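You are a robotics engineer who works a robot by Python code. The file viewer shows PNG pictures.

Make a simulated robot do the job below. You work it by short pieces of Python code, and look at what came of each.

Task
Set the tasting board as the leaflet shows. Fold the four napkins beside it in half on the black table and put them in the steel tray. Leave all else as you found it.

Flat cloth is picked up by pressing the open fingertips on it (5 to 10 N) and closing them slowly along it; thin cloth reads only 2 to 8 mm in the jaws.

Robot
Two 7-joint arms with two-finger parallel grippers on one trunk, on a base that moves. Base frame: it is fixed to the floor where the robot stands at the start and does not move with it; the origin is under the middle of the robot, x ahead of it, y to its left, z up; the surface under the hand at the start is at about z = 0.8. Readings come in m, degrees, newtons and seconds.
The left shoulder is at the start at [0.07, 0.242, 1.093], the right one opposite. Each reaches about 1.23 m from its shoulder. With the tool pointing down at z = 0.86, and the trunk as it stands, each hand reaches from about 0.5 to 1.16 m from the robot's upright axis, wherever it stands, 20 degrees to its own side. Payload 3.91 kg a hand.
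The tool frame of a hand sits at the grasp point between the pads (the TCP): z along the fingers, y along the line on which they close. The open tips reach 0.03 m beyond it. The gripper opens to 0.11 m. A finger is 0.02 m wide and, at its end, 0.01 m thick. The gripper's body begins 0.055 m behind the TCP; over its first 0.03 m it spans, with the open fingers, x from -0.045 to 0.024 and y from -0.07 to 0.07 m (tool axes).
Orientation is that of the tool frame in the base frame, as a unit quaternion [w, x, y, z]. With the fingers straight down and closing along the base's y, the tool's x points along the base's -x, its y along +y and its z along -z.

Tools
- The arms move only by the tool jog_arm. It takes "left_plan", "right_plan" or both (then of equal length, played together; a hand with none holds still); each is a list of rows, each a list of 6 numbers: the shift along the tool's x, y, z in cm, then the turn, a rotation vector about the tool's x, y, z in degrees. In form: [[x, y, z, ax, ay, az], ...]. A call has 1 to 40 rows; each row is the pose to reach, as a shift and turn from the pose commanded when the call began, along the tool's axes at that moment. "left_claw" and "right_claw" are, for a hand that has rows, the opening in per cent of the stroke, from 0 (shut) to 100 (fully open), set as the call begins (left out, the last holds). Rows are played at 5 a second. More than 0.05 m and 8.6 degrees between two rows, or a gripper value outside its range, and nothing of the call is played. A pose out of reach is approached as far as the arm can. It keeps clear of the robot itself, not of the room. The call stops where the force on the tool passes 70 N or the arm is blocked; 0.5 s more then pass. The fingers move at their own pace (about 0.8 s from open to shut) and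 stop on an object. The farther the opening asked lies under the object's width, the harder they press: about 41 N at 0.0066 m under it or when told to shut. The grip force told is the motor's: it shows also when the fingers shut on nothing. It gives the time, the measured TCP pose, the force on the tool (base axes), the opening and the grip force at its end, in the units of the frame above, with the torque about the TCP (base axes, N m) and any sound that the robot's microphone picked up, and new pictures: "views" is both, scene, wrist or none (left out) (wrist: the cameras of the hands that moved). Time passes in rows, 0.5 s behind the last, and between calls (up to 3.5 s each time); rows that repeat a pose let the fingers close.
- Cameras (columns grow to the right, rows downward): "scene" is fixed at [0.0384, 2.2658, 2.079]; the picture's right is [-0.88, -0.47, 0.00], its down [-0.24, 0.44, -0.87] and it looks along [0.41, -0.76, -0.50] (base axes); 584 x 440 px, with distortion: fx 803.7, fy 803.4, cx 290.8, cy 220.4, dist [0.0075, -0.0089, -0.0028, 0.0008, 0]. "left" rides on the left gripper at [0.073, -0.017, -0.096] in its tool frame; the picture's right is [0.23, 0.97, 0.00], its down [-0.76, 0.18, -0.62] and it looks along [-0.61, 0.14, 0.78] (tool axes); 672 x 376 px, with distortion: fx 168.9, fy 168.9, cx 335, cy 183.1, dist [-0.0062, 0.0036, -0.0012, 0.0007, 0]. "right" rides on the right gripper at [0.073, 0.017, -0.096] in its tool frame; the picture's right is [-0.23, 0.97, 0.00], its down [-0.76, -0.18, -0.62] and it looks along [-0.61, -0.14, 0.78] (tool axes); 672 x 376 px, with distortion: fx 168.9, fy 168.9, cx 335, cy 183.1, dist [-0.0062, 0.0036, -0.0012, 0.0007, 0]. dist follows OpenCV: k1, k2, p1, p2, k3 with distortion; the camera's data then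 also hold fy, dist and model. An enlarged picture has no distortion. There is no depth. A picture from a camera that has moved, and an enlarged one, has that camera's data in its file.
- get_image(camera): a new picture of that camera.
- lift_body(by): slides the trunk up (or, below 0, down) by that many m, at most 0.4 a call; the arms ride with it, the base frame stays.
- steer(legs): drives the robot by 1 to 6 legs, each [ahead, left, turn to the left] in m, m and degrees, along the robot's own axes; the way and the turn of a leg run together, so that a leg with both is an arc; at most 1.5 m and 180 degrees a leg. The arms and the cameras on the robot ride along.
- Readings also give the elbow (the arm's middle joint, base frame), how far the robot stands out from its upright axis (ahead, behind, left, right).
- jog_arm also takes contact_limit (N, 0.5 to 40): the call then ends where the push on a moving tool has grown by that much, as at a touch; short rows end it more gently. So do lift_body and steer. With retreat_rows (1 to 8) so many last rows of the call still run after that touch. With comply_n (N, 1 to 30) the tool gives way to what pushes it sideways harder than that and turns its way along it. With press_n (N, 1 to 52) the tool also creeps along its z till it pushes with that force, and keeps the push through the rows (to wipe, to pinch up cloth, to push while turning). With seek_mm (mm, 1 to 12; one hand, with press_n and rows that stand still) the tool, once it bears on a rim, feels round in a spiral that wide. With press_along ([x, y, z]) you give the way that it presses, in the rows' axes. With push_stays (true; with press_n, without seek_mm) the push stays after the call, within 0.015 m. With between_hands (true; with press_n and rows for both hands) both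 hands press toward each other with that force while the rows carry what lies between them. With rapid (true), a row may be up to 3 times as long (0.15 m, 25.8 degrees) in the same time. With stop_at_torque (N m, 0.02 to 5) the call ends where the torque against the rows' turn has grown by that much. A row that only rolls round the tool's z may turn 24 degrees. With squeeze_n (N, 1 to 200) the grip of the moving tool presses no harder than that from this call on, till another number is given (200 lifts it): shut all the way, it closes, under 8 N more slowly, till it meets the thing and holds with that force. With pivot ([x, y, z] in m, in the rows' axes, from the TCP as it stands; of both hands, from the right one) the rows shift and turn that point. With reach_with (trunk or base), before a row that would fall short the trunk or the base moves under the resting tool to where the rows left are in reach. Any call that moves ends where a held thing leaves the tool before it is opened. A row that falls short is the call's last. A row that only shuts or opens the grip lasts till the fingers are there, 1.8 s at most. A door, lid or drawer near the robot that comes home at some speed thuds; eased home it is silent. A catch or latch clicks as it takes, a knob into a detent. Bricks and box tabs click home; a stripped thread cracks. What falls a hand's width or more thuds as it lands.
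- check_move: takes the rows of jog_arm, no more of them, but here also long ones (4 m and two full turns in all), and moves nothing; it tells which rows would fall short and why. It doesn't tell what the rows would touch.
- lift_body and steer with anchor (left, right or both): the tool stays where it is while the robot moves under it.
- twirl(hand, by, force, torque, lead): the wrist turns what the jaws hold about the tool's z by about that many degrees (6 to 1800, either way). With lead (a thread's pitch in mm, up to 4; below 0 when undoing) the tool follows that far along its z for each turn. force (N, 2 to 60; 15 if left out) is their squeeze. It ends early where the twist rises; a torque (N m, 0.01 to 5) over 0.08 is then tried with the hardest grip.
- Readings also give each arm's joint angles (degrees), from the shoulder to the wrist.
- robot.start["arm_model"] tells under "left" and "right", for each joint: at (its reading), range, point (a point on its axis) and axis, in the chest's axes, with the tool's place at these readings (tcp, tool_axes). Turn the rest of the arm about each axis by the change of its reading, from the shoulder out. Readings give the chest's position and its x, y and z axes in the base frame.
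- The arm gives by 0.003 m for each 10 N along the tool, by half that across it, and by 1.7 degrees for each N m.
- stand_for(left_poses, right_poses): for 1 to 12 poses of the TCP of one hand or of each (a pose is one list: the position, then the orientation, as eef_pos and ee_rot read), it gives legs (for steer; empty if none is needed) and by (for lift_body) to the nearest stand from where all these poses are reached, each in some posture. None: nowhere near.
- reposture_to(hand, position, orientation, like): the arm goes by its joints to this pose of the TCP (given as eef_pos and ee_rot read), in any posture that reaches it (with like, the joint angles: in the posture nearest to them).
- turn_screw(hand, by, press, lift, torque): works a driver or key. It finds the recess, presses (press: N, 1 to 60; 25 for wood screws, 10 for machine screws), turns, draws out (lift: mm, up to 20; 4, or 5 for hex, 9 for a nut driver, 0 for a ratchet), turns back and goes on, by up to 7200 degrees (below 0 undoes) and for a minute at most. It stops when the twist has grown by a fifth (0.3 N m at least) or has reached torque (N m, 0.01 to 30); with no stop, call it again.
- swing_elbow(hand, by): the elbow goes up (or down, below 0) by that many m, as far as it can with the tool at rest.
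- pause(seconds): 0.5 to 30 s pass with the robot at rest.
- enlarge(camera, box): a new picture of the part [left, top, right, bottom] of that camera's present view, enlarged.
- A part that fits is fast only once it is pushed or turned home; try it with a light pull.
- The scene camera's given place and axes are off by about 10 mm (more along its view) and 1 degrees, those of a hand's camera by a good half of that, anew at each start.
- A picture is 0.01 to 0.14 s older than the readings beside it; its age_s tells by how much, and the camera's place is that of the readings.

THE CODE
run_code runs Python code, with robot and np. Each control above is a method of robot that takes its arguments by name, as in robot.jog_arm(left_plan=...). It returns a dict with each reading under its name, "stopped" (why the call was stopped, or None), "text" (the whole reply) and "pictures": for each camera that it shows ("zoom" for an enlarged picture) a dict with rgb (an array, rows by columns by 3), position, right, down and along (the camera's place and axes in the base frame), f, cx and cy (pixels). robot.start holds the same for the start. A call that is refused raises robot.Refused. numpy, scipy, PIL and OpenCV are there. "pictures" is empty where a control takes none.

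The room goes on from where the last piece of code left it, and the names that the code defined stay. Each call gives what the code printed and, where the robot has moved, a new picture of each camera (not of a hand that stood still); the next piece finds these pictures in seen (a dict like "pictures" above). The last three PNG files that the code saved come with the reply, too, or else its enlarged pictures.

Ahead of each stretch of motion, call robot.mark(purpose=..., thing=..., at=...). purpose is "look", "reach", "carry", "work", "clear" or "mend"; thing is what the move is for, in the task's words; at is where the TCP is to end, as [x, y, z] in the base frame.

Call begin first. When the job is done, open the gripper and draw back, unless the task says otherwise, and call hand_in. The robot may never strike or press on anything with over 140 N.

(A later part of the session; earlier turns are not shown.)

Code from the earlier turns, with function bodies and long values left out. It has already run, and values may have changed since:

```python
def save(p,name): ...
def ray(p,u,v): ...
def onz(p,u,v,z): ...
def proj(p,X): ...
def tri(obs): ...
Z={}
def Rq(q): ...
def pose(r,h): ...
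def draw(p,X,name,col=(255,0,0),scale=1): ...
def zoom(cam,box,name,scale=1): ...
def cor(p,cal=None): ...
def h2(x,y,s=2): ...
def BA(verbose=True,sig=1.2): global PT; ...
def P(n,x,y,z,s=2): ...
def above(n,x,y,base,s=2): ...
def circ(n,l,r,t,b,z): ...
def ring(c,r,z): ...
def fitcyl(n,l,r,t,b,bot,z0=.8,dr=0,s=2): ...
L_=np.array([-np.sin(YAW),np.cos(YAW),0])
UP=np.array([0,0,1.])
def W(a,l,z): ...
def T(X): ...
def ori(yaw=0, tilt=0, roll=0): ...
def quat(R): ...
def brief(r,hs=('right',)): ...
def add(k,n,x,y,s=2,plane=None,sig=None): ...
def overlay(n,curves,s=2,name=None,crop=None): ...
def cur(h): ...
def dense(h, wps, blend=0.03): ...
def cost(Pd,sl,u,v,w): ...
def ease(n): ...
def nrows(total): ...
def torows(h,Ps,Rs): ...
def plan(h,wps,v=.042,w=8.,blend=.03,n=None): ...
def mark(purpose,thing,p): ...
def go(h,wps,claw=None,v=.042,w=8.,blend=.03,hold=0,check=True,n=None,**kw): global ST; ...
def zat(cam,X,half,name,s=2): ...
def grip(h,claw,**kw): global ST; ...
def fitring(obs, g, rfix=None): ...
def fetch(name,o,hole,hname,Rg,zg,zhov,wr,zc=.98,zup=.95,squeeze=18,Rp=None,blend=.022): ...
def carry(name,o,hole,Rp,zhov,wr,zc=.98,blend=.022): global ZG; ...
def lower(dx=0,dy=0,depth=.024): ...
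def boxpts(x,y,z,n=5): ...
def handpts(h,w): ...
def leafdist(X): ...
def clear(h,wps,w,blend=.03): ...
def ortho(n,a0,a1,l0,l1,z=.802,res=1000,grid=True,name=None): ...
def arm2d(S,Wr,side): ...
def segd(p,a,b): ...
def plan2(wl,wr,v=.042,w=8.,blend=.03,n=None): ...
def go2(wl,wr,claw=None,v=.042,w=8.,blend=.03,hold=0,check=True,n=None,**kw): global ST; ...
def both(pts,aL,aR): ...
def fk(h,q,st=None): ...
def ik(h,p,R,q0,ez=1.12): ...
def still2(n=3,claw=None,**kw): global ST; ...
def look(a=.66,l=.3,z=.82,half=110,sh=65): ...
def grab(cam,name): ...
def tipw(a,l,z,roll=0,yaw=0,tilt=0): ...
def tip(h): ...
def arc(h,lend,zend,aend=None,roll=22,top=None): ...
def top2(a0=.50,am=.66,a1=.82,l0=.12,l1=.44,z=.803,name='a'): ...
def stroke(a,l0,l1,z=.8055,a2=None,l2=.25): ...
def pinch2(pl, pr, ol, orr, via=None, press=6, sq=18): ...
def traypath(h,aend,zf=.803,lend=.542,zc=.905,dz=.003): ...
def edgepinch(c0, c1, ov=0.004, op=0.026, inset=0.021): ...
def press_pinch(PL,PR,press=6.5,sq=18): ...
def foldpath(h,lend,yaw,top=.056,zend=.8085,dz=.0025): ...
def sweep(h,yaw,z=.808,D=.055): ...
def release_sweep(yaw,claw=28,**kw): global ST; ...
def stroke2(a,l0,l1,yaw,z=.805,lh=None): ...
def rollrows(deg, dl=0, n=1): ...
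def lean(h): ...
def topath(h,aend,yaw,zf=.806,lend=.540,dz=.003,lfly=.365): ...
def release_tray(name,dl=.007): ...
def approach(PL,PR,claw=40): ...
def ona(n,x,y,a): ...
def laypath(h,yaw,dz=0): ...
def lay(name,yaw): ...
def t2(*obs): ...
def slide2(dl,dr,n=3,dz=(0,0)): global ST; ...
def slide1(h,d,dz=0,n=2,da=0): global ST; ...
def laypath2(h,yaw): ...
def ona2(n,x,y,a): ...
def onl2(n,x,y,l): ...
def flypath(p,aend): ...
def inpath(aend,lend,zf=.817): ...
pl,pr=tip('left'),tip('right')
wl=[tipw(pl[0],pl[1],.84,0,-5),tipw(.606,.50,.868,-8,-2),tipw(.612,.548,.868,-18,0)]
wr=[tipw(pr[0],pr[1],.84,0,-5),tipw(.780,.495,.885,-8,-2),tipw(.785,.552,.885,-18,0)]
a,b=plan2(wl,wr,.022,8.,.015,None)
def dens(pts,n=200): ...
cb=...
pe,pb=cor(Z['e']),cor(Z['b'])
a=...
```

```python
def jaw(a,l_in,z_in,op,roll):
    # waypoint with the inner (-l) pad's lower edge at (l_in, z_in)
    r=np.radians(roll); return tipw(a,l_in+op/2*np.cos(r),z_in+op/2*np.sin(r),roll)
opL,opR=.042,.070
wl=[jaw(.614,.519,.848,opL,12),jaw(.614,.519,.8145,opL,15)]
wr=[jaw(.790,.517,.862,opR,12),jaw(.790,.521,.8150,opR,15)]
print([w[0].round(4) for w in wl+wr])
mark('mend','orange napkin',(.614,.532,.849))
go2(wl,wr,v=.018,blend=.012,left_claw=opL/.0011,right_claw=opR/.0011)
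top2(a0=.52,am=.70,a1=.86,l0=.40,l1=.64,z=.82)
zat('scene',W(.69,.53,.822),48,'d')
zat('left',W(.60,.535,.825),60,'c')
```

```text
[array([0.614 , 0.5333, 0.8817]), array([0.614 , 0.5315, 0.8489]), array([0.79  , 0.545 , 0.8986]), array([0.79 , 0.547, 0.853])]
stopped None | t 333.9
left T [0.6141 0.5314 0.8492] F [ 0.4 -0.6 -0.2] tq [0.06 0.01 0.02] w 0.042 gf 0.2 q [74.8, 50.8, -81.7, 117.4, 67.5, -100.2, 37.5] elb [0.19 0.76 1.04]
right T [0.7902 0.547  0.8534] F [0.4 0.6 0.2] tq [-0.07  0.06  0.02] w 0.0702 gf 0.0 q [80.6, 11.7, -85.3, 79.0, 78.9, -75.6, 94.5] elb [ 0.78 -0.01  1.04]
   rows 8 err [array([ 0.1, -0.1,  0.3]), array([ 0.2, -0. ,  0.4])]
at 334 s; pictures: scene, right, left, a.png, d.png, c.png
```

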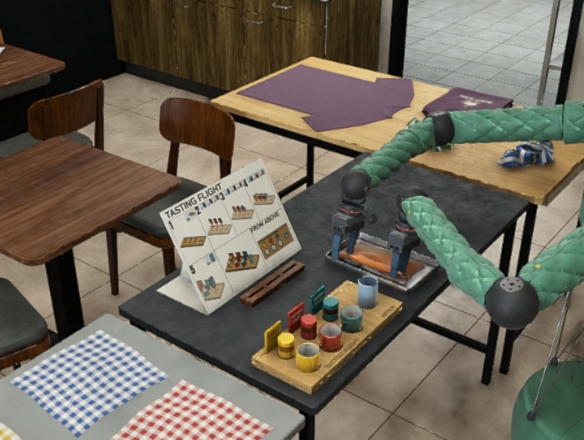

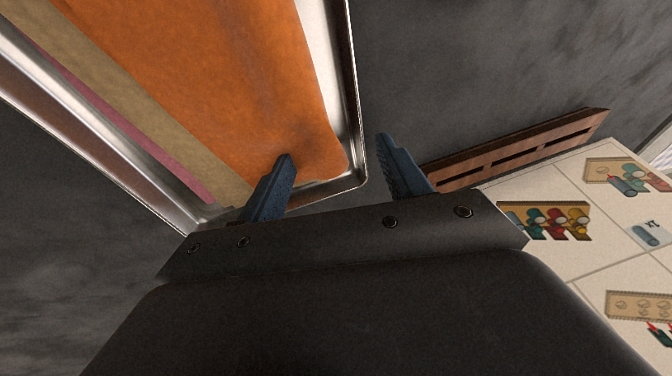

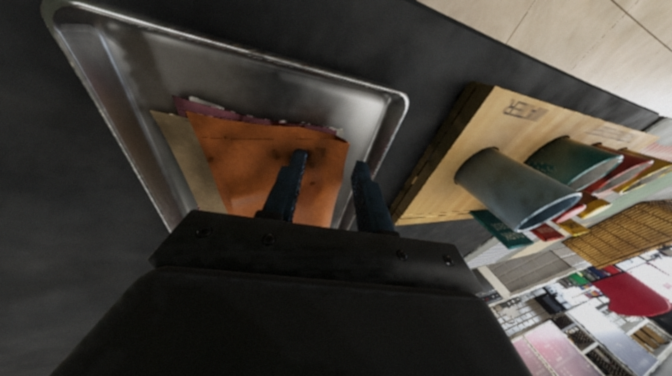

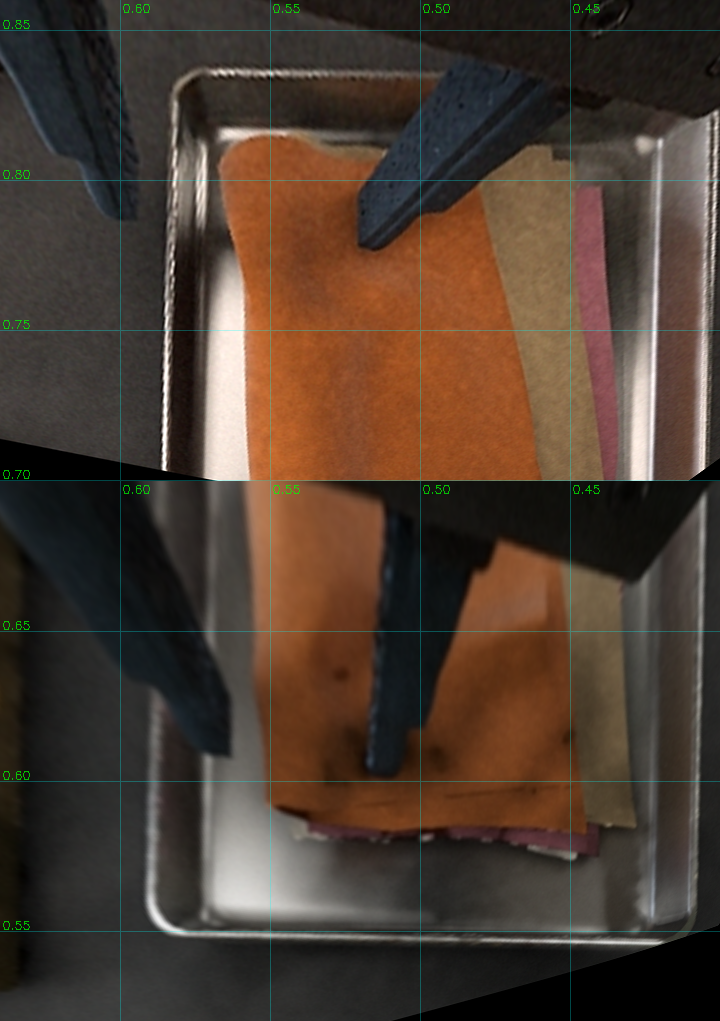

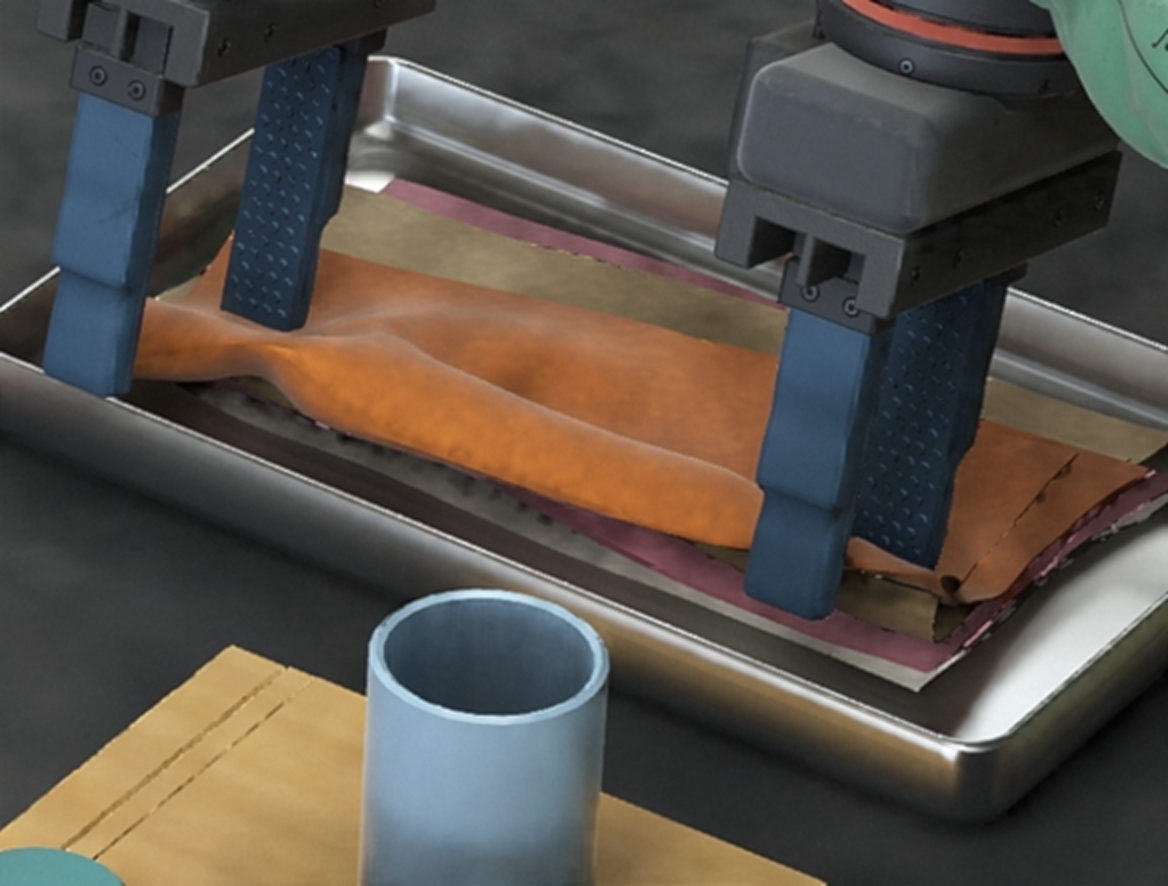

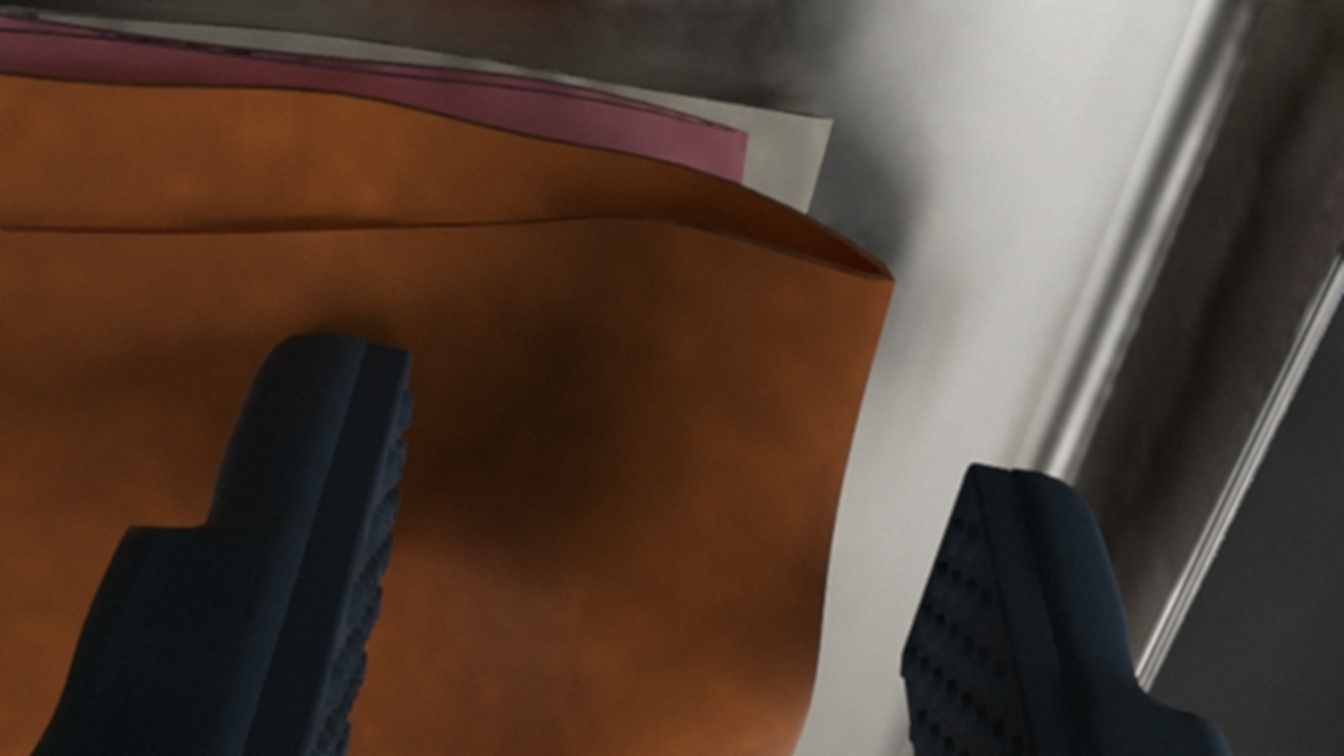

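```python
zat('right',W(.79,.55,.825),55,'b')
zat('scene',W(.785,.55,.825),20,'e')
zat('scene',W(.61,.545,.825),20,'f')
```

```text
at 334 s; pictures: b.png, e.png, f.png
```

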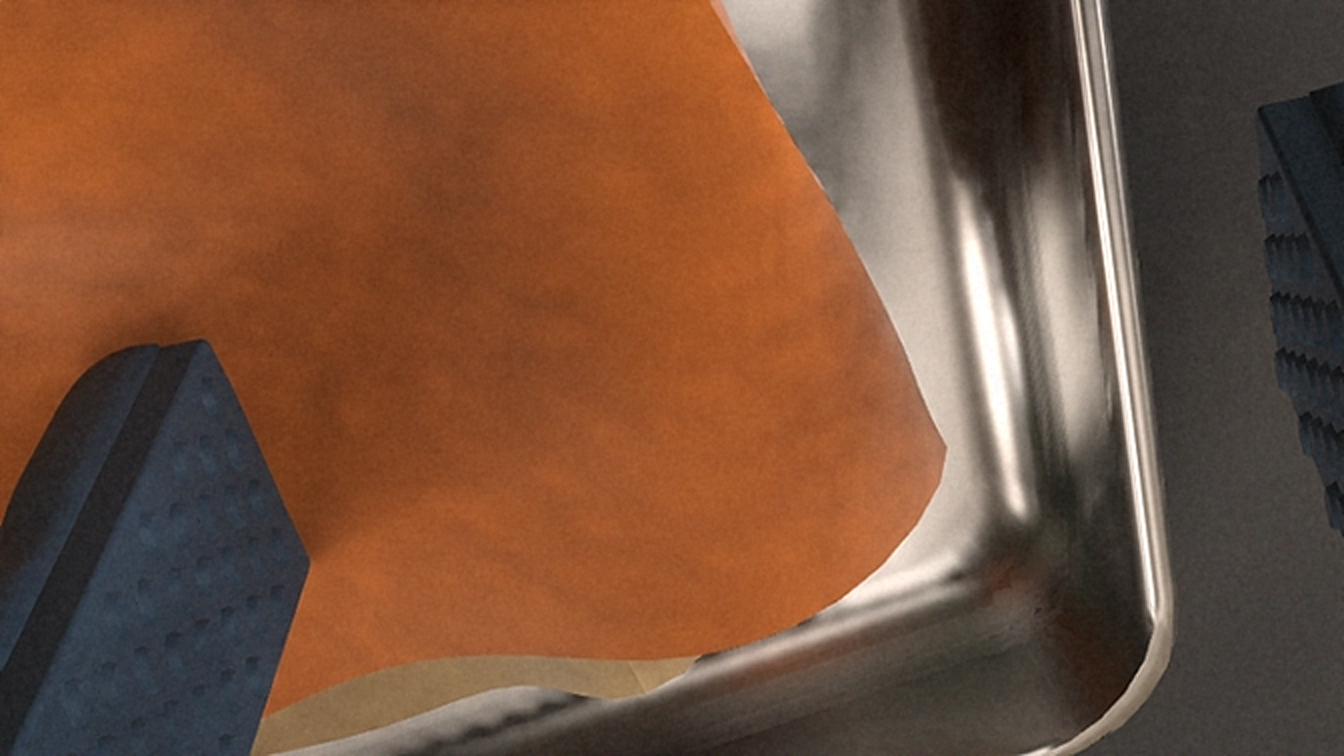

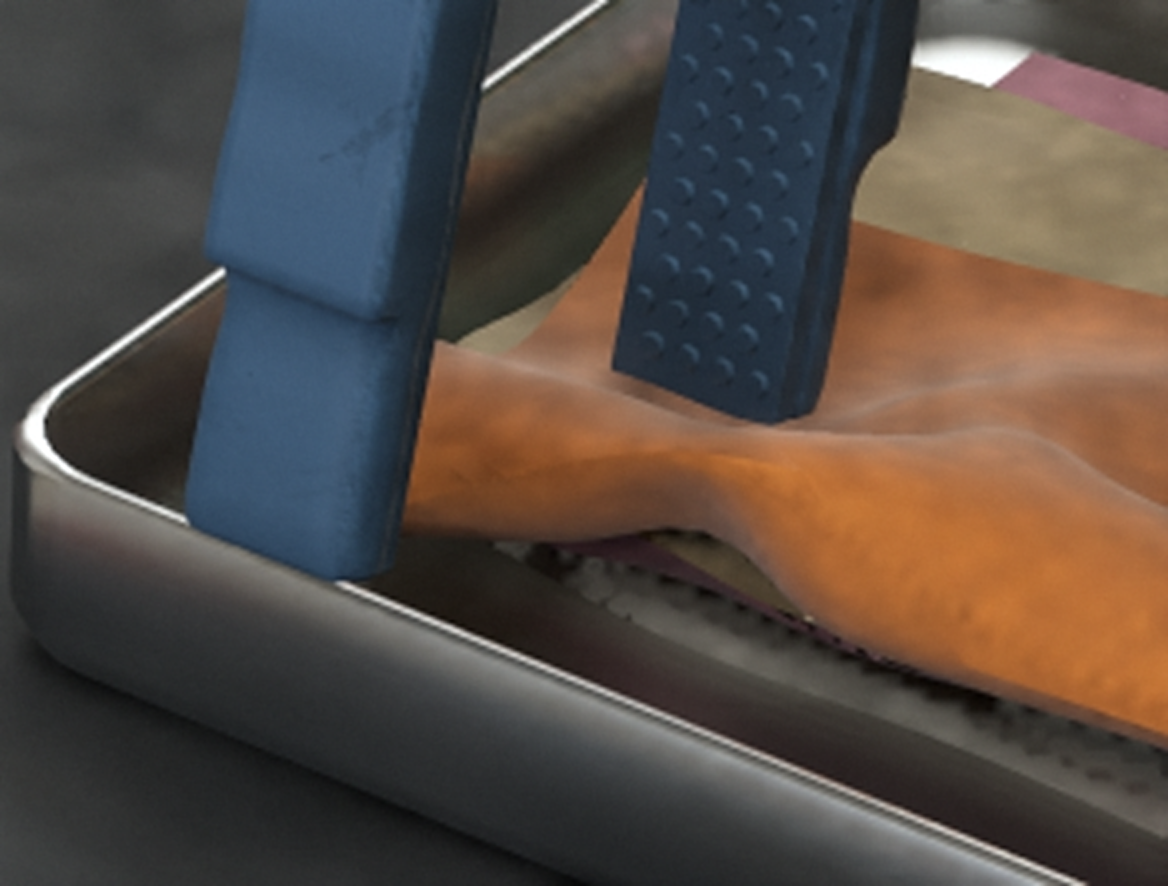

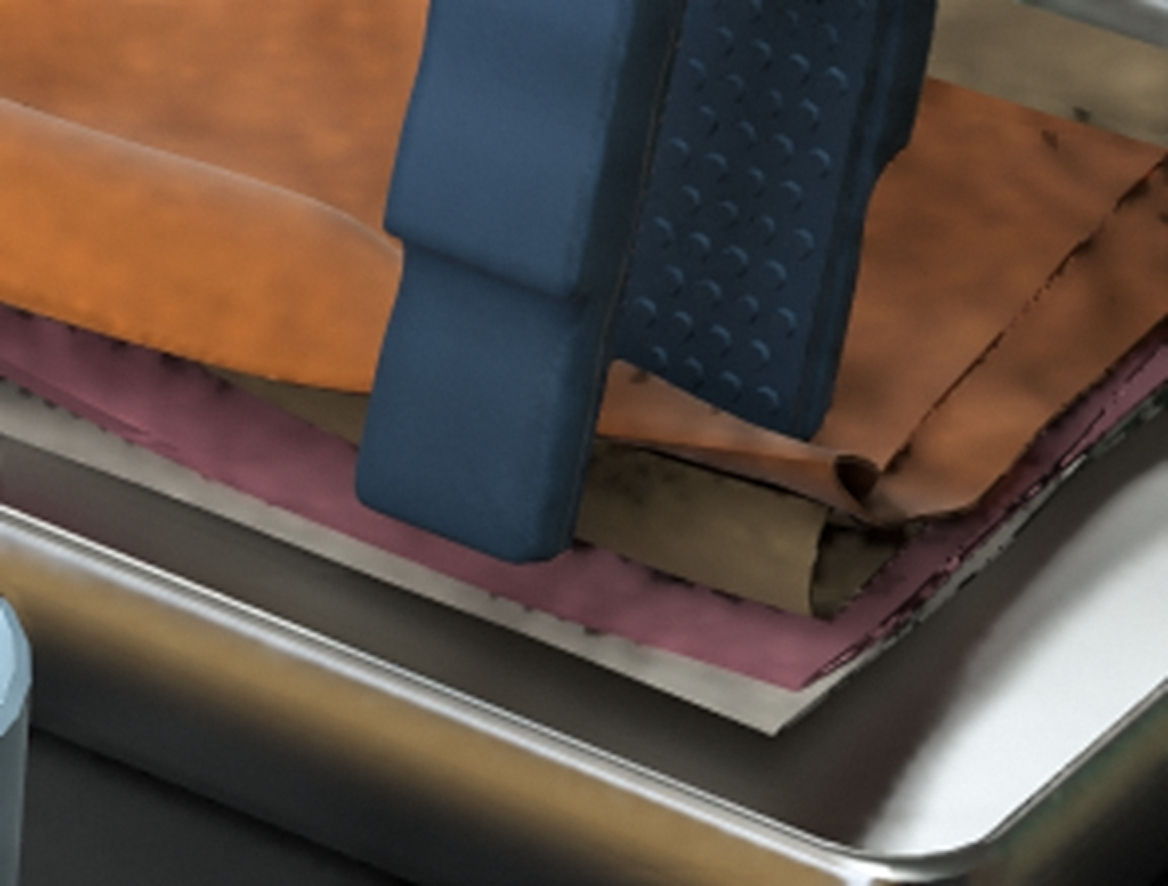

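```python
print('near crease',t2(('f',835,457),('c',891,278)))
print([onl2('f',x,y,.549).round(4) for x,y in((720,445),(610,435),(370,392),(200,362))])
print('tan loop',[onl2('f',x,y,.539).round(4) for x,y in((822,512),(812,612),(600,445),(580,540))])
print('far under',[onl2('e',x,y,l).round(4) for x,y,l in((410,535,.558),(520,541,.555),(680,530,.548))])
print('far old crease',[onl2('e',x,y,l).round(4) for x,y,l in((450,480,.563),(620,455,.559),(740,465,.557))])
print('far top',[onl2('e',x,y,l).round(4) for x,y,l in((440,342,.55),(600,390,.548),(720,428,.548))])
for z in(.82,.825,.83): print(z,[T(P('b',x,y,z)).round(4) for x,y in((945,447),(860,255),(770,100),(720,0))])
print(tip('left'),tip('right'))
```

```text
near crease (array([0.586 , 0.5444, 0.8345]), array([0.0002, 0.0002]))
[array([0.5962, 0.549 , 0.8344]), array([0.608 , 0.549 , 0.8308]), array([0.6344, 0.549 , 0.8254]), array([0.6533, 0.549 , 0.8214])]
tan loop [array([0.5899, 0.539 , 0.8239]), array([0.59  , 0.539 , 0.8123]), array([0.6143, 0.539 , 0.8219]), array([0.6157, 0.539 , 0.8103])]
far under [array([0.8006, 0.558 , 0.8141]), array([0.7894, 0.555 , 0.8161]), array([0.7749, 0.548 , 0.8194])]
far old crease [array([0.7928, 0.563 , 0.8261]), array([0.7754, 0.559 , 0.8336]), array([0.7626, 0.557 , 0.8363])]
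far top [array([0.803 , 0.55  , 0.8321]), array([0.785 , 0.548 , 0.8321]), array([0.7707, 0.548 , 0.833 ])]
0.82 [array([0.8049, 0.5678, 0.82  ]), array([0.7877, 0.5648, 0.82  ]), array([0.7749, 0.5612, 0.82  ]), array([0.7676, 0.5596, 0.82  ])]
0.825 [array([0.8018, 0.5667, 0.825 ]), array([0.7852, 0.5638, 0.825 ]), array([0.7729, 0.5604, 0.825 ]), array([0.7659, 0.5589, 0.825 ])]
0.83 [array([0.7986, 0.5657, 0.83  ]), array([0.7827, 0.5629, 0.83  ]), array([0.7709, 0.5596, 0.83  ]), array([0.7642, 0.5582, 0.83  ])]
[0.6141 0.5391 0.8202] [0.7902 0.5548 0.8244]
at 334 s; pictures: none, as the robot has not moved
```

```python
pl,pr=tip('left'),tip('right')
mark('mend','orange napkin',(.599,.551,.854))
go2([tipw(pl[0],pl[1],pl[2],15),tipw(pl[0],pl[1]+.0001,pl[2],15),tipw(.610,.539,.85,8)],[tipw(pr[0],pr[1]-.006,pr[2]-.0005,15),tipw(pr[0],pr[1]-.012,pr[2]-.0005,15),tipw(.790,.545,.862,8)],v=.012,blend=.003,n=6,check=False)
go2([tipw(.600,.547,.852,-20)],[tipw(.788,.553,.866,-12)],left_claw=.025/.0011,right_claw=.028/.0011)
top2(a0=.52,am=.70,a1=.86,l0=.40,l1=.62,z=.82)
zat('scene',W(.69,.53,.822),48,'d')
zat('left',W(.60,.535,.825),50,'c')
```

```text
stopped None | t 335.5
left T [0.61   0.5341 0.8788] F [ 0.6 -0.1 -0.6] tq [0.02 0.04 0.01] w 0.042 gf 0.0 q [75.5, 52.5, -78.6, 117.1, 74.8, -98.7, 35.1] elb [0.18 0.76 1.05]
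right T [0.7899 0.5417 0.8915] F [ 0.4  0.4 -0.2] tq [-0.04  0.04  0.  ] w 0.0702 gf 0.1 q [84.5, 10.0, -86.3, 77.1, 83.1, -83.1, 94.3] elb [0.78 0.01 1.08]
   rows 6 err [array([-0. , -0.7, -0.9]), array([-0.1,  0.9, -0.2])]
stopped None | t 337.6
left T [0.5999 0.5578 0.8811] F [ 0.4 -0.2 -0.5] tq [ 0.01  0.04 -0.02] w 0.0238 gf 0.0 q [68.7, 58.1, -69.8, 110.3, 98.3, -87.4, 22.7] elb [0.12 0.77 1.03]
right T [0.788  0.5584 0.8949] F [ 0.  -0.1 -0.4] tq [ 0.    0.01 -0.01] w 0.0304 gf 0.1 q [87.6, 0.3, -90.5, 62.8, 87.5, -100.1, 90.1] elb [0.74 0.09 1.11]
   rows 6 err [array([-0.1,  0.6,  0.9]), array([ 0. , -0.8, -0.4])]
at 338 s; pictures: scene, right, left, a.png, d.png, c.png
```

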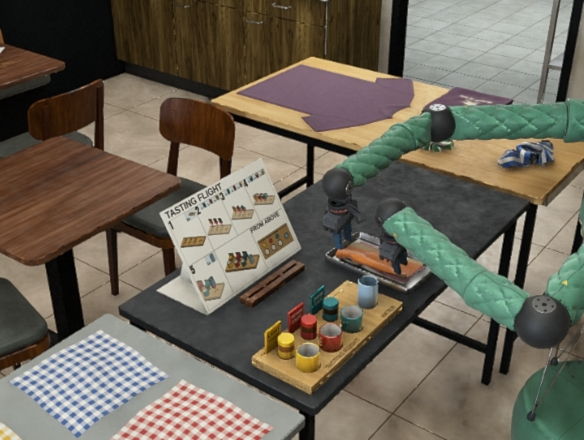

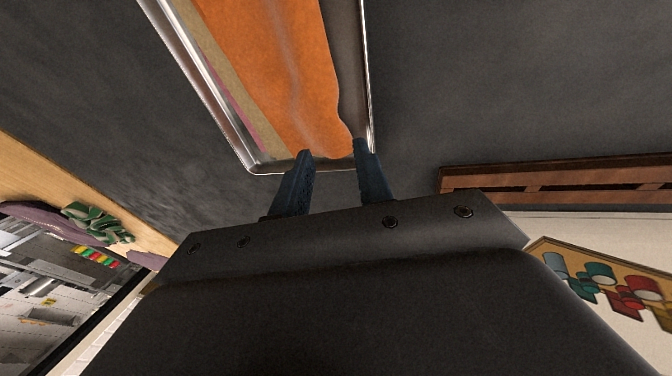

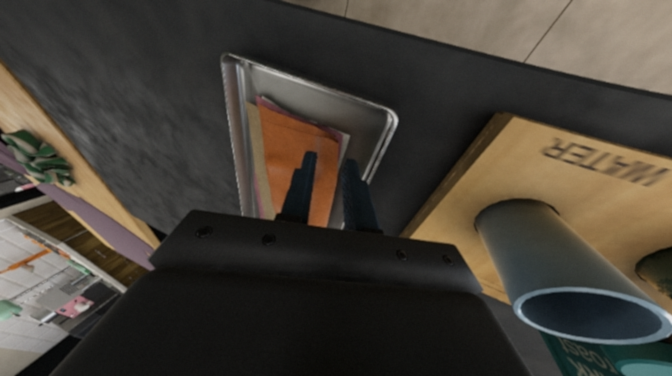

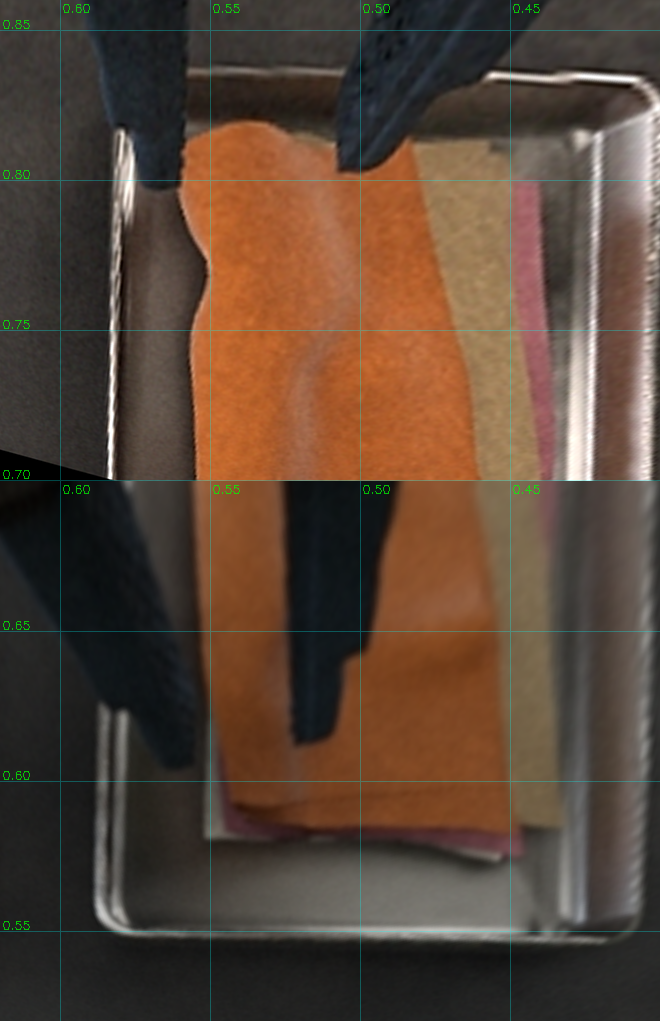

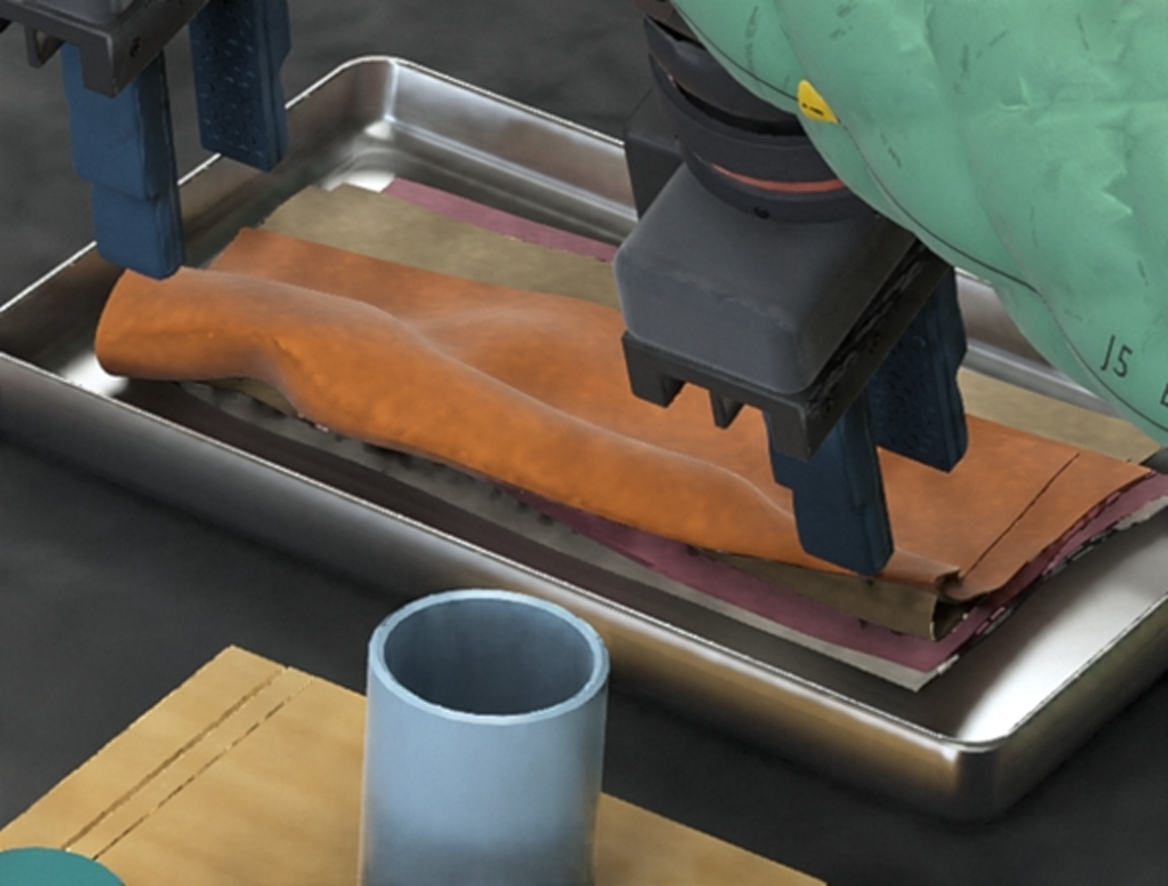

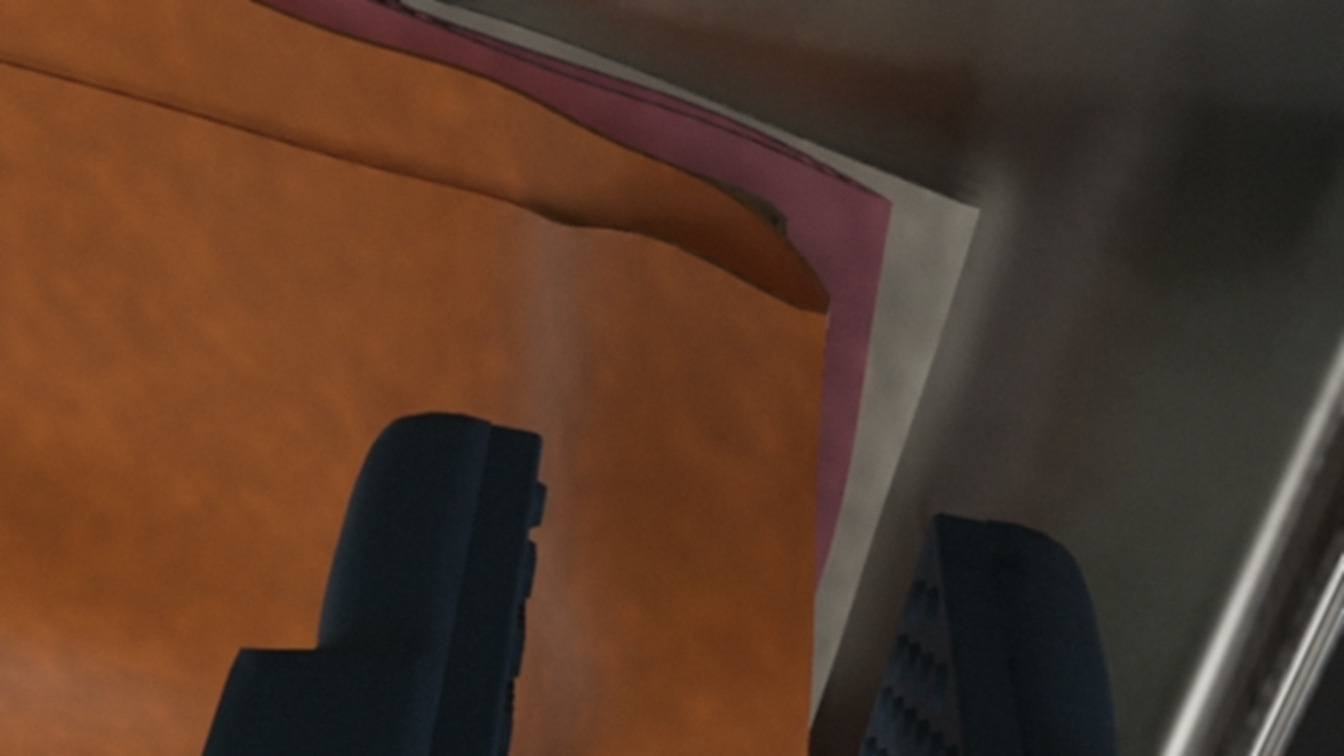

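```python
go2([tipw(.600,.542,.838,-20),tipw(.600,.5395,.8262,-20)],[tipw(.785,.5505,.84,-6),tipw(.785,.5505,.8145,-6)],v=.014,blend=.008)
top2(a0=.52,am=.70,a1=.86,l0=.40,l1=.62,z=.82)
zat('right',W(.785,.55,.815),45,'b')
zat('left',W(.60,.535,.825),40,'c')
```

```text
stopped None | t 339.3
left T [0.6003 0.5498 0.8536] F [ 0.5 -0.3 -0.3] tq [ 0.03  0.03 -0.01] w 0.0238 gf 0.0 q [68.3, 57.8, -72.1, 110.4, 97.1, -85.1, 22.6] elb [0.12 0.77 1.02]
right T [0.785  0.5537 0.8456] F [0.  0.5 0.5] tq [-0.07  0.02 -0.01] w 0.0272 gf 0.2 q [84.7, 3.1, -91.0, 67.0, 85.4, -92.3, 91.6] elb [0.75 0.07 1.08]
   rows 6 err [array([ 0.3,  0.1, -0.8]), array([-0. ,  0.1,  1.3])]
at 339 s; pictures: scene, right, left, a.png, b.png, c.png
```

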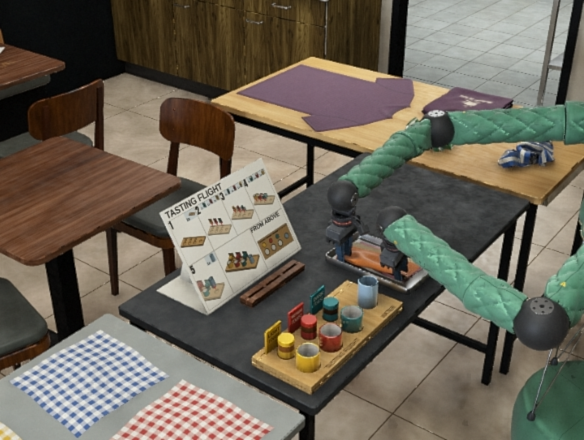

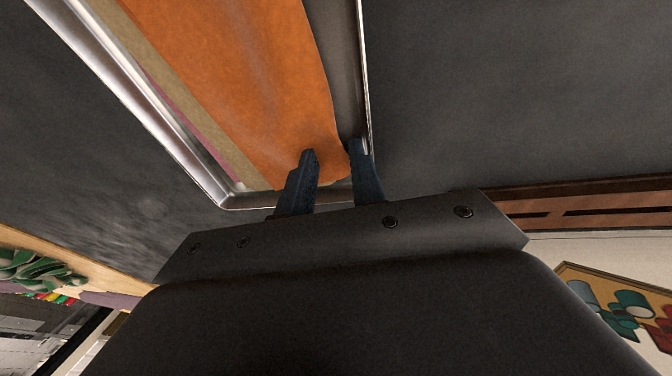

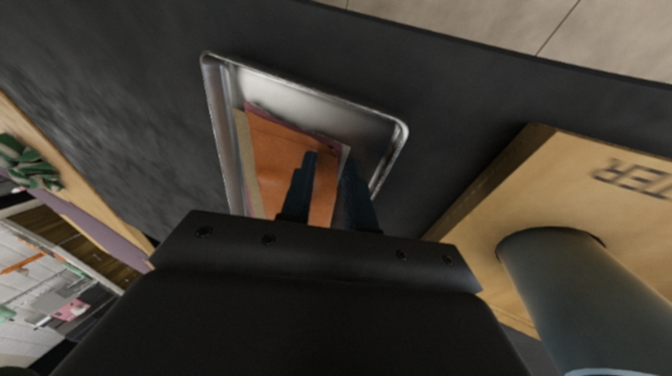

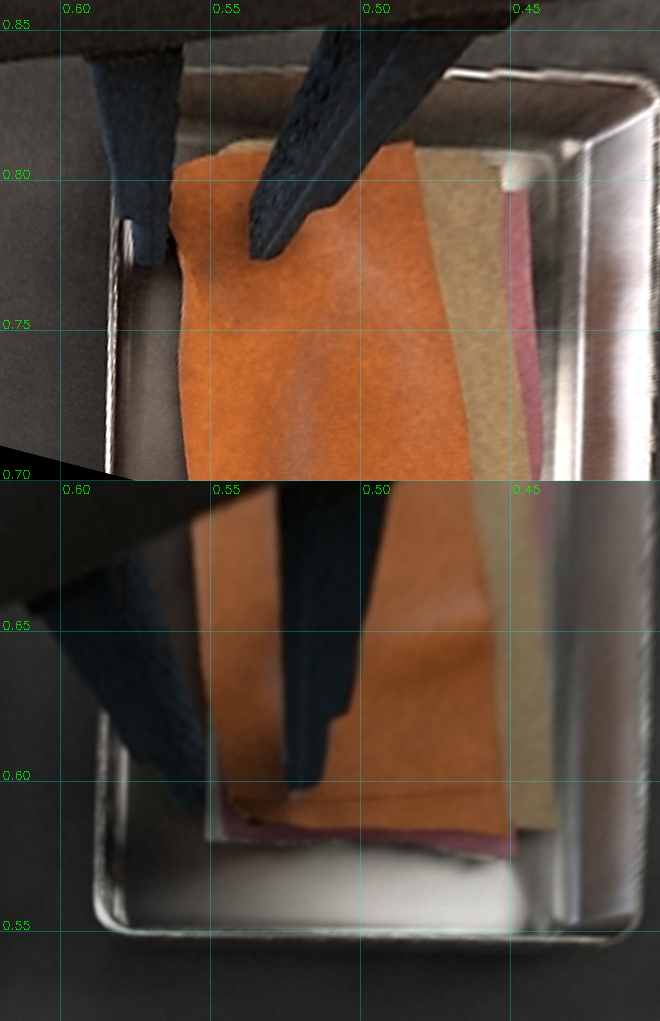

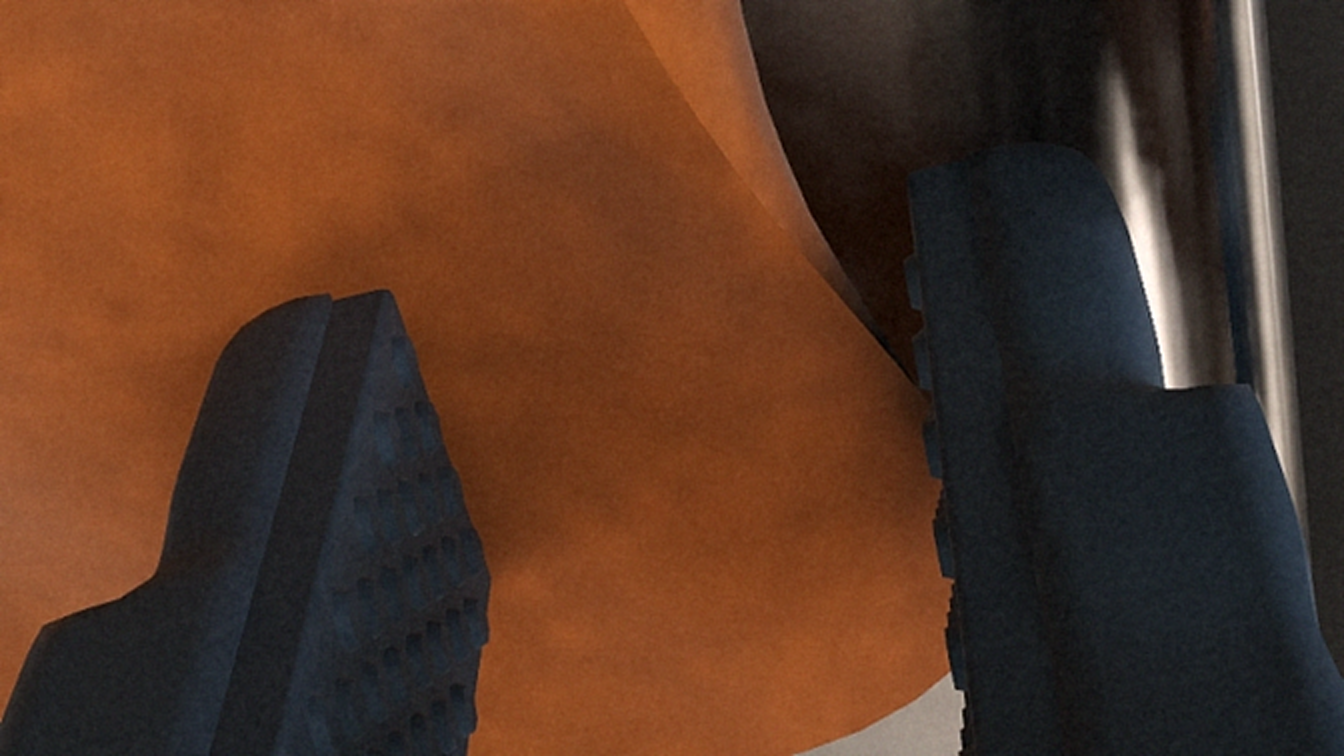

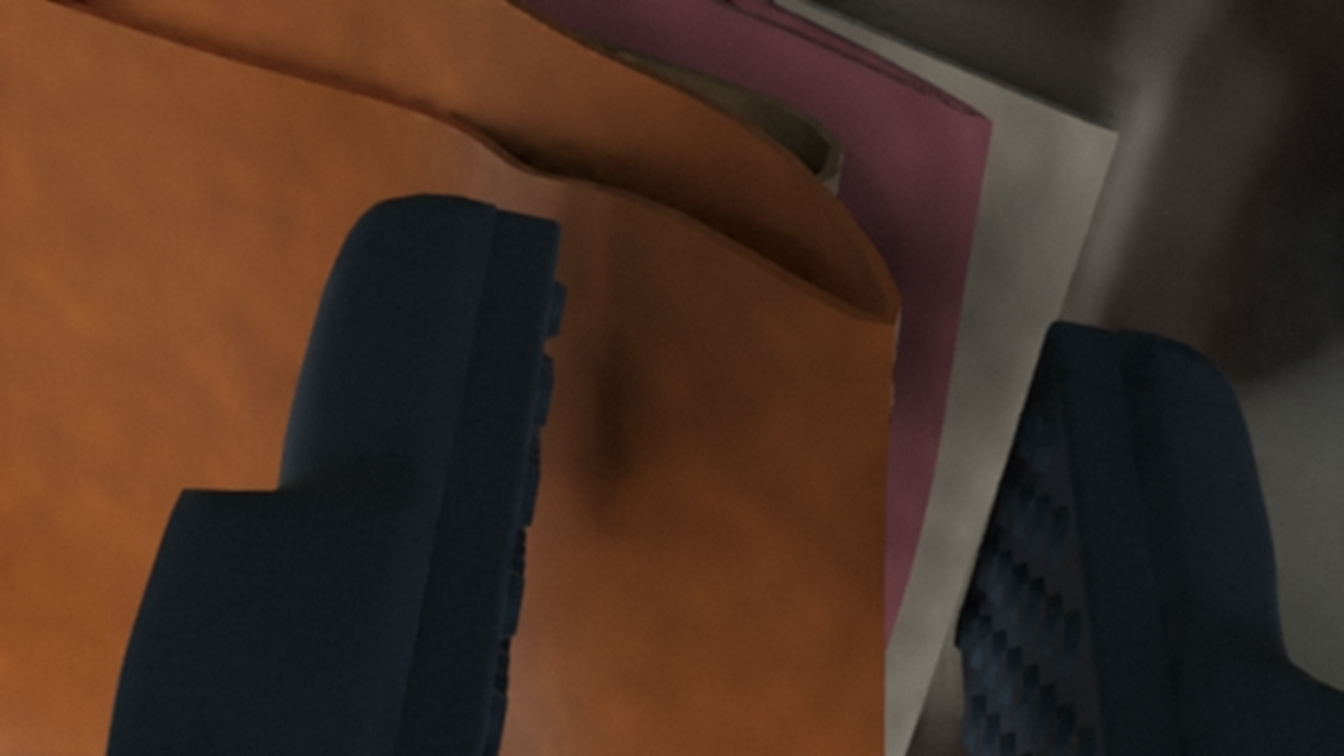

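```python
R=cur('right')[1]; v=list(R.T@(UP*.003+L_*.002)*100)+[0,0,0]
ST=robot.jog_arm(left_plan=[[0]*6]*7,right_plan=[v]*7,left_claw=0,right_claw=0,squeeze_n=14); brief(ST,('left','right'))
zat('right',W(.785,.55,.82),45,'b')
zat('left',W(.60,.535,.825),40,'c')
zat('scene',W(.69,.53,.822),48,'d')
```

```text
stopped None | t 341.9
left T [0.5998 0.5496 0.8539] F [ 0.6 -0.2 -0.3] tq [ 0.    0.05 -0.02] w 0.0022 gf 13.7 q [68.3, 57.8, -72.1, 110.4, 97.1, -85.3, 22.8] elb [0.12 0.77 1.02]
right T [0.7851 0.5561 0.8478] F [ 0.3 -0.1  0. ] tq [ 0.03  0.05 -0.01] w 0.002 gf 12.9 q [84.7, 3.0, -90.7, 67.0, 85.2, -92.2, 91.6] elb [0.75 0.07 1.08]
at 342 s; pictures: scene, right, left, b.png, c.png, d.png
```

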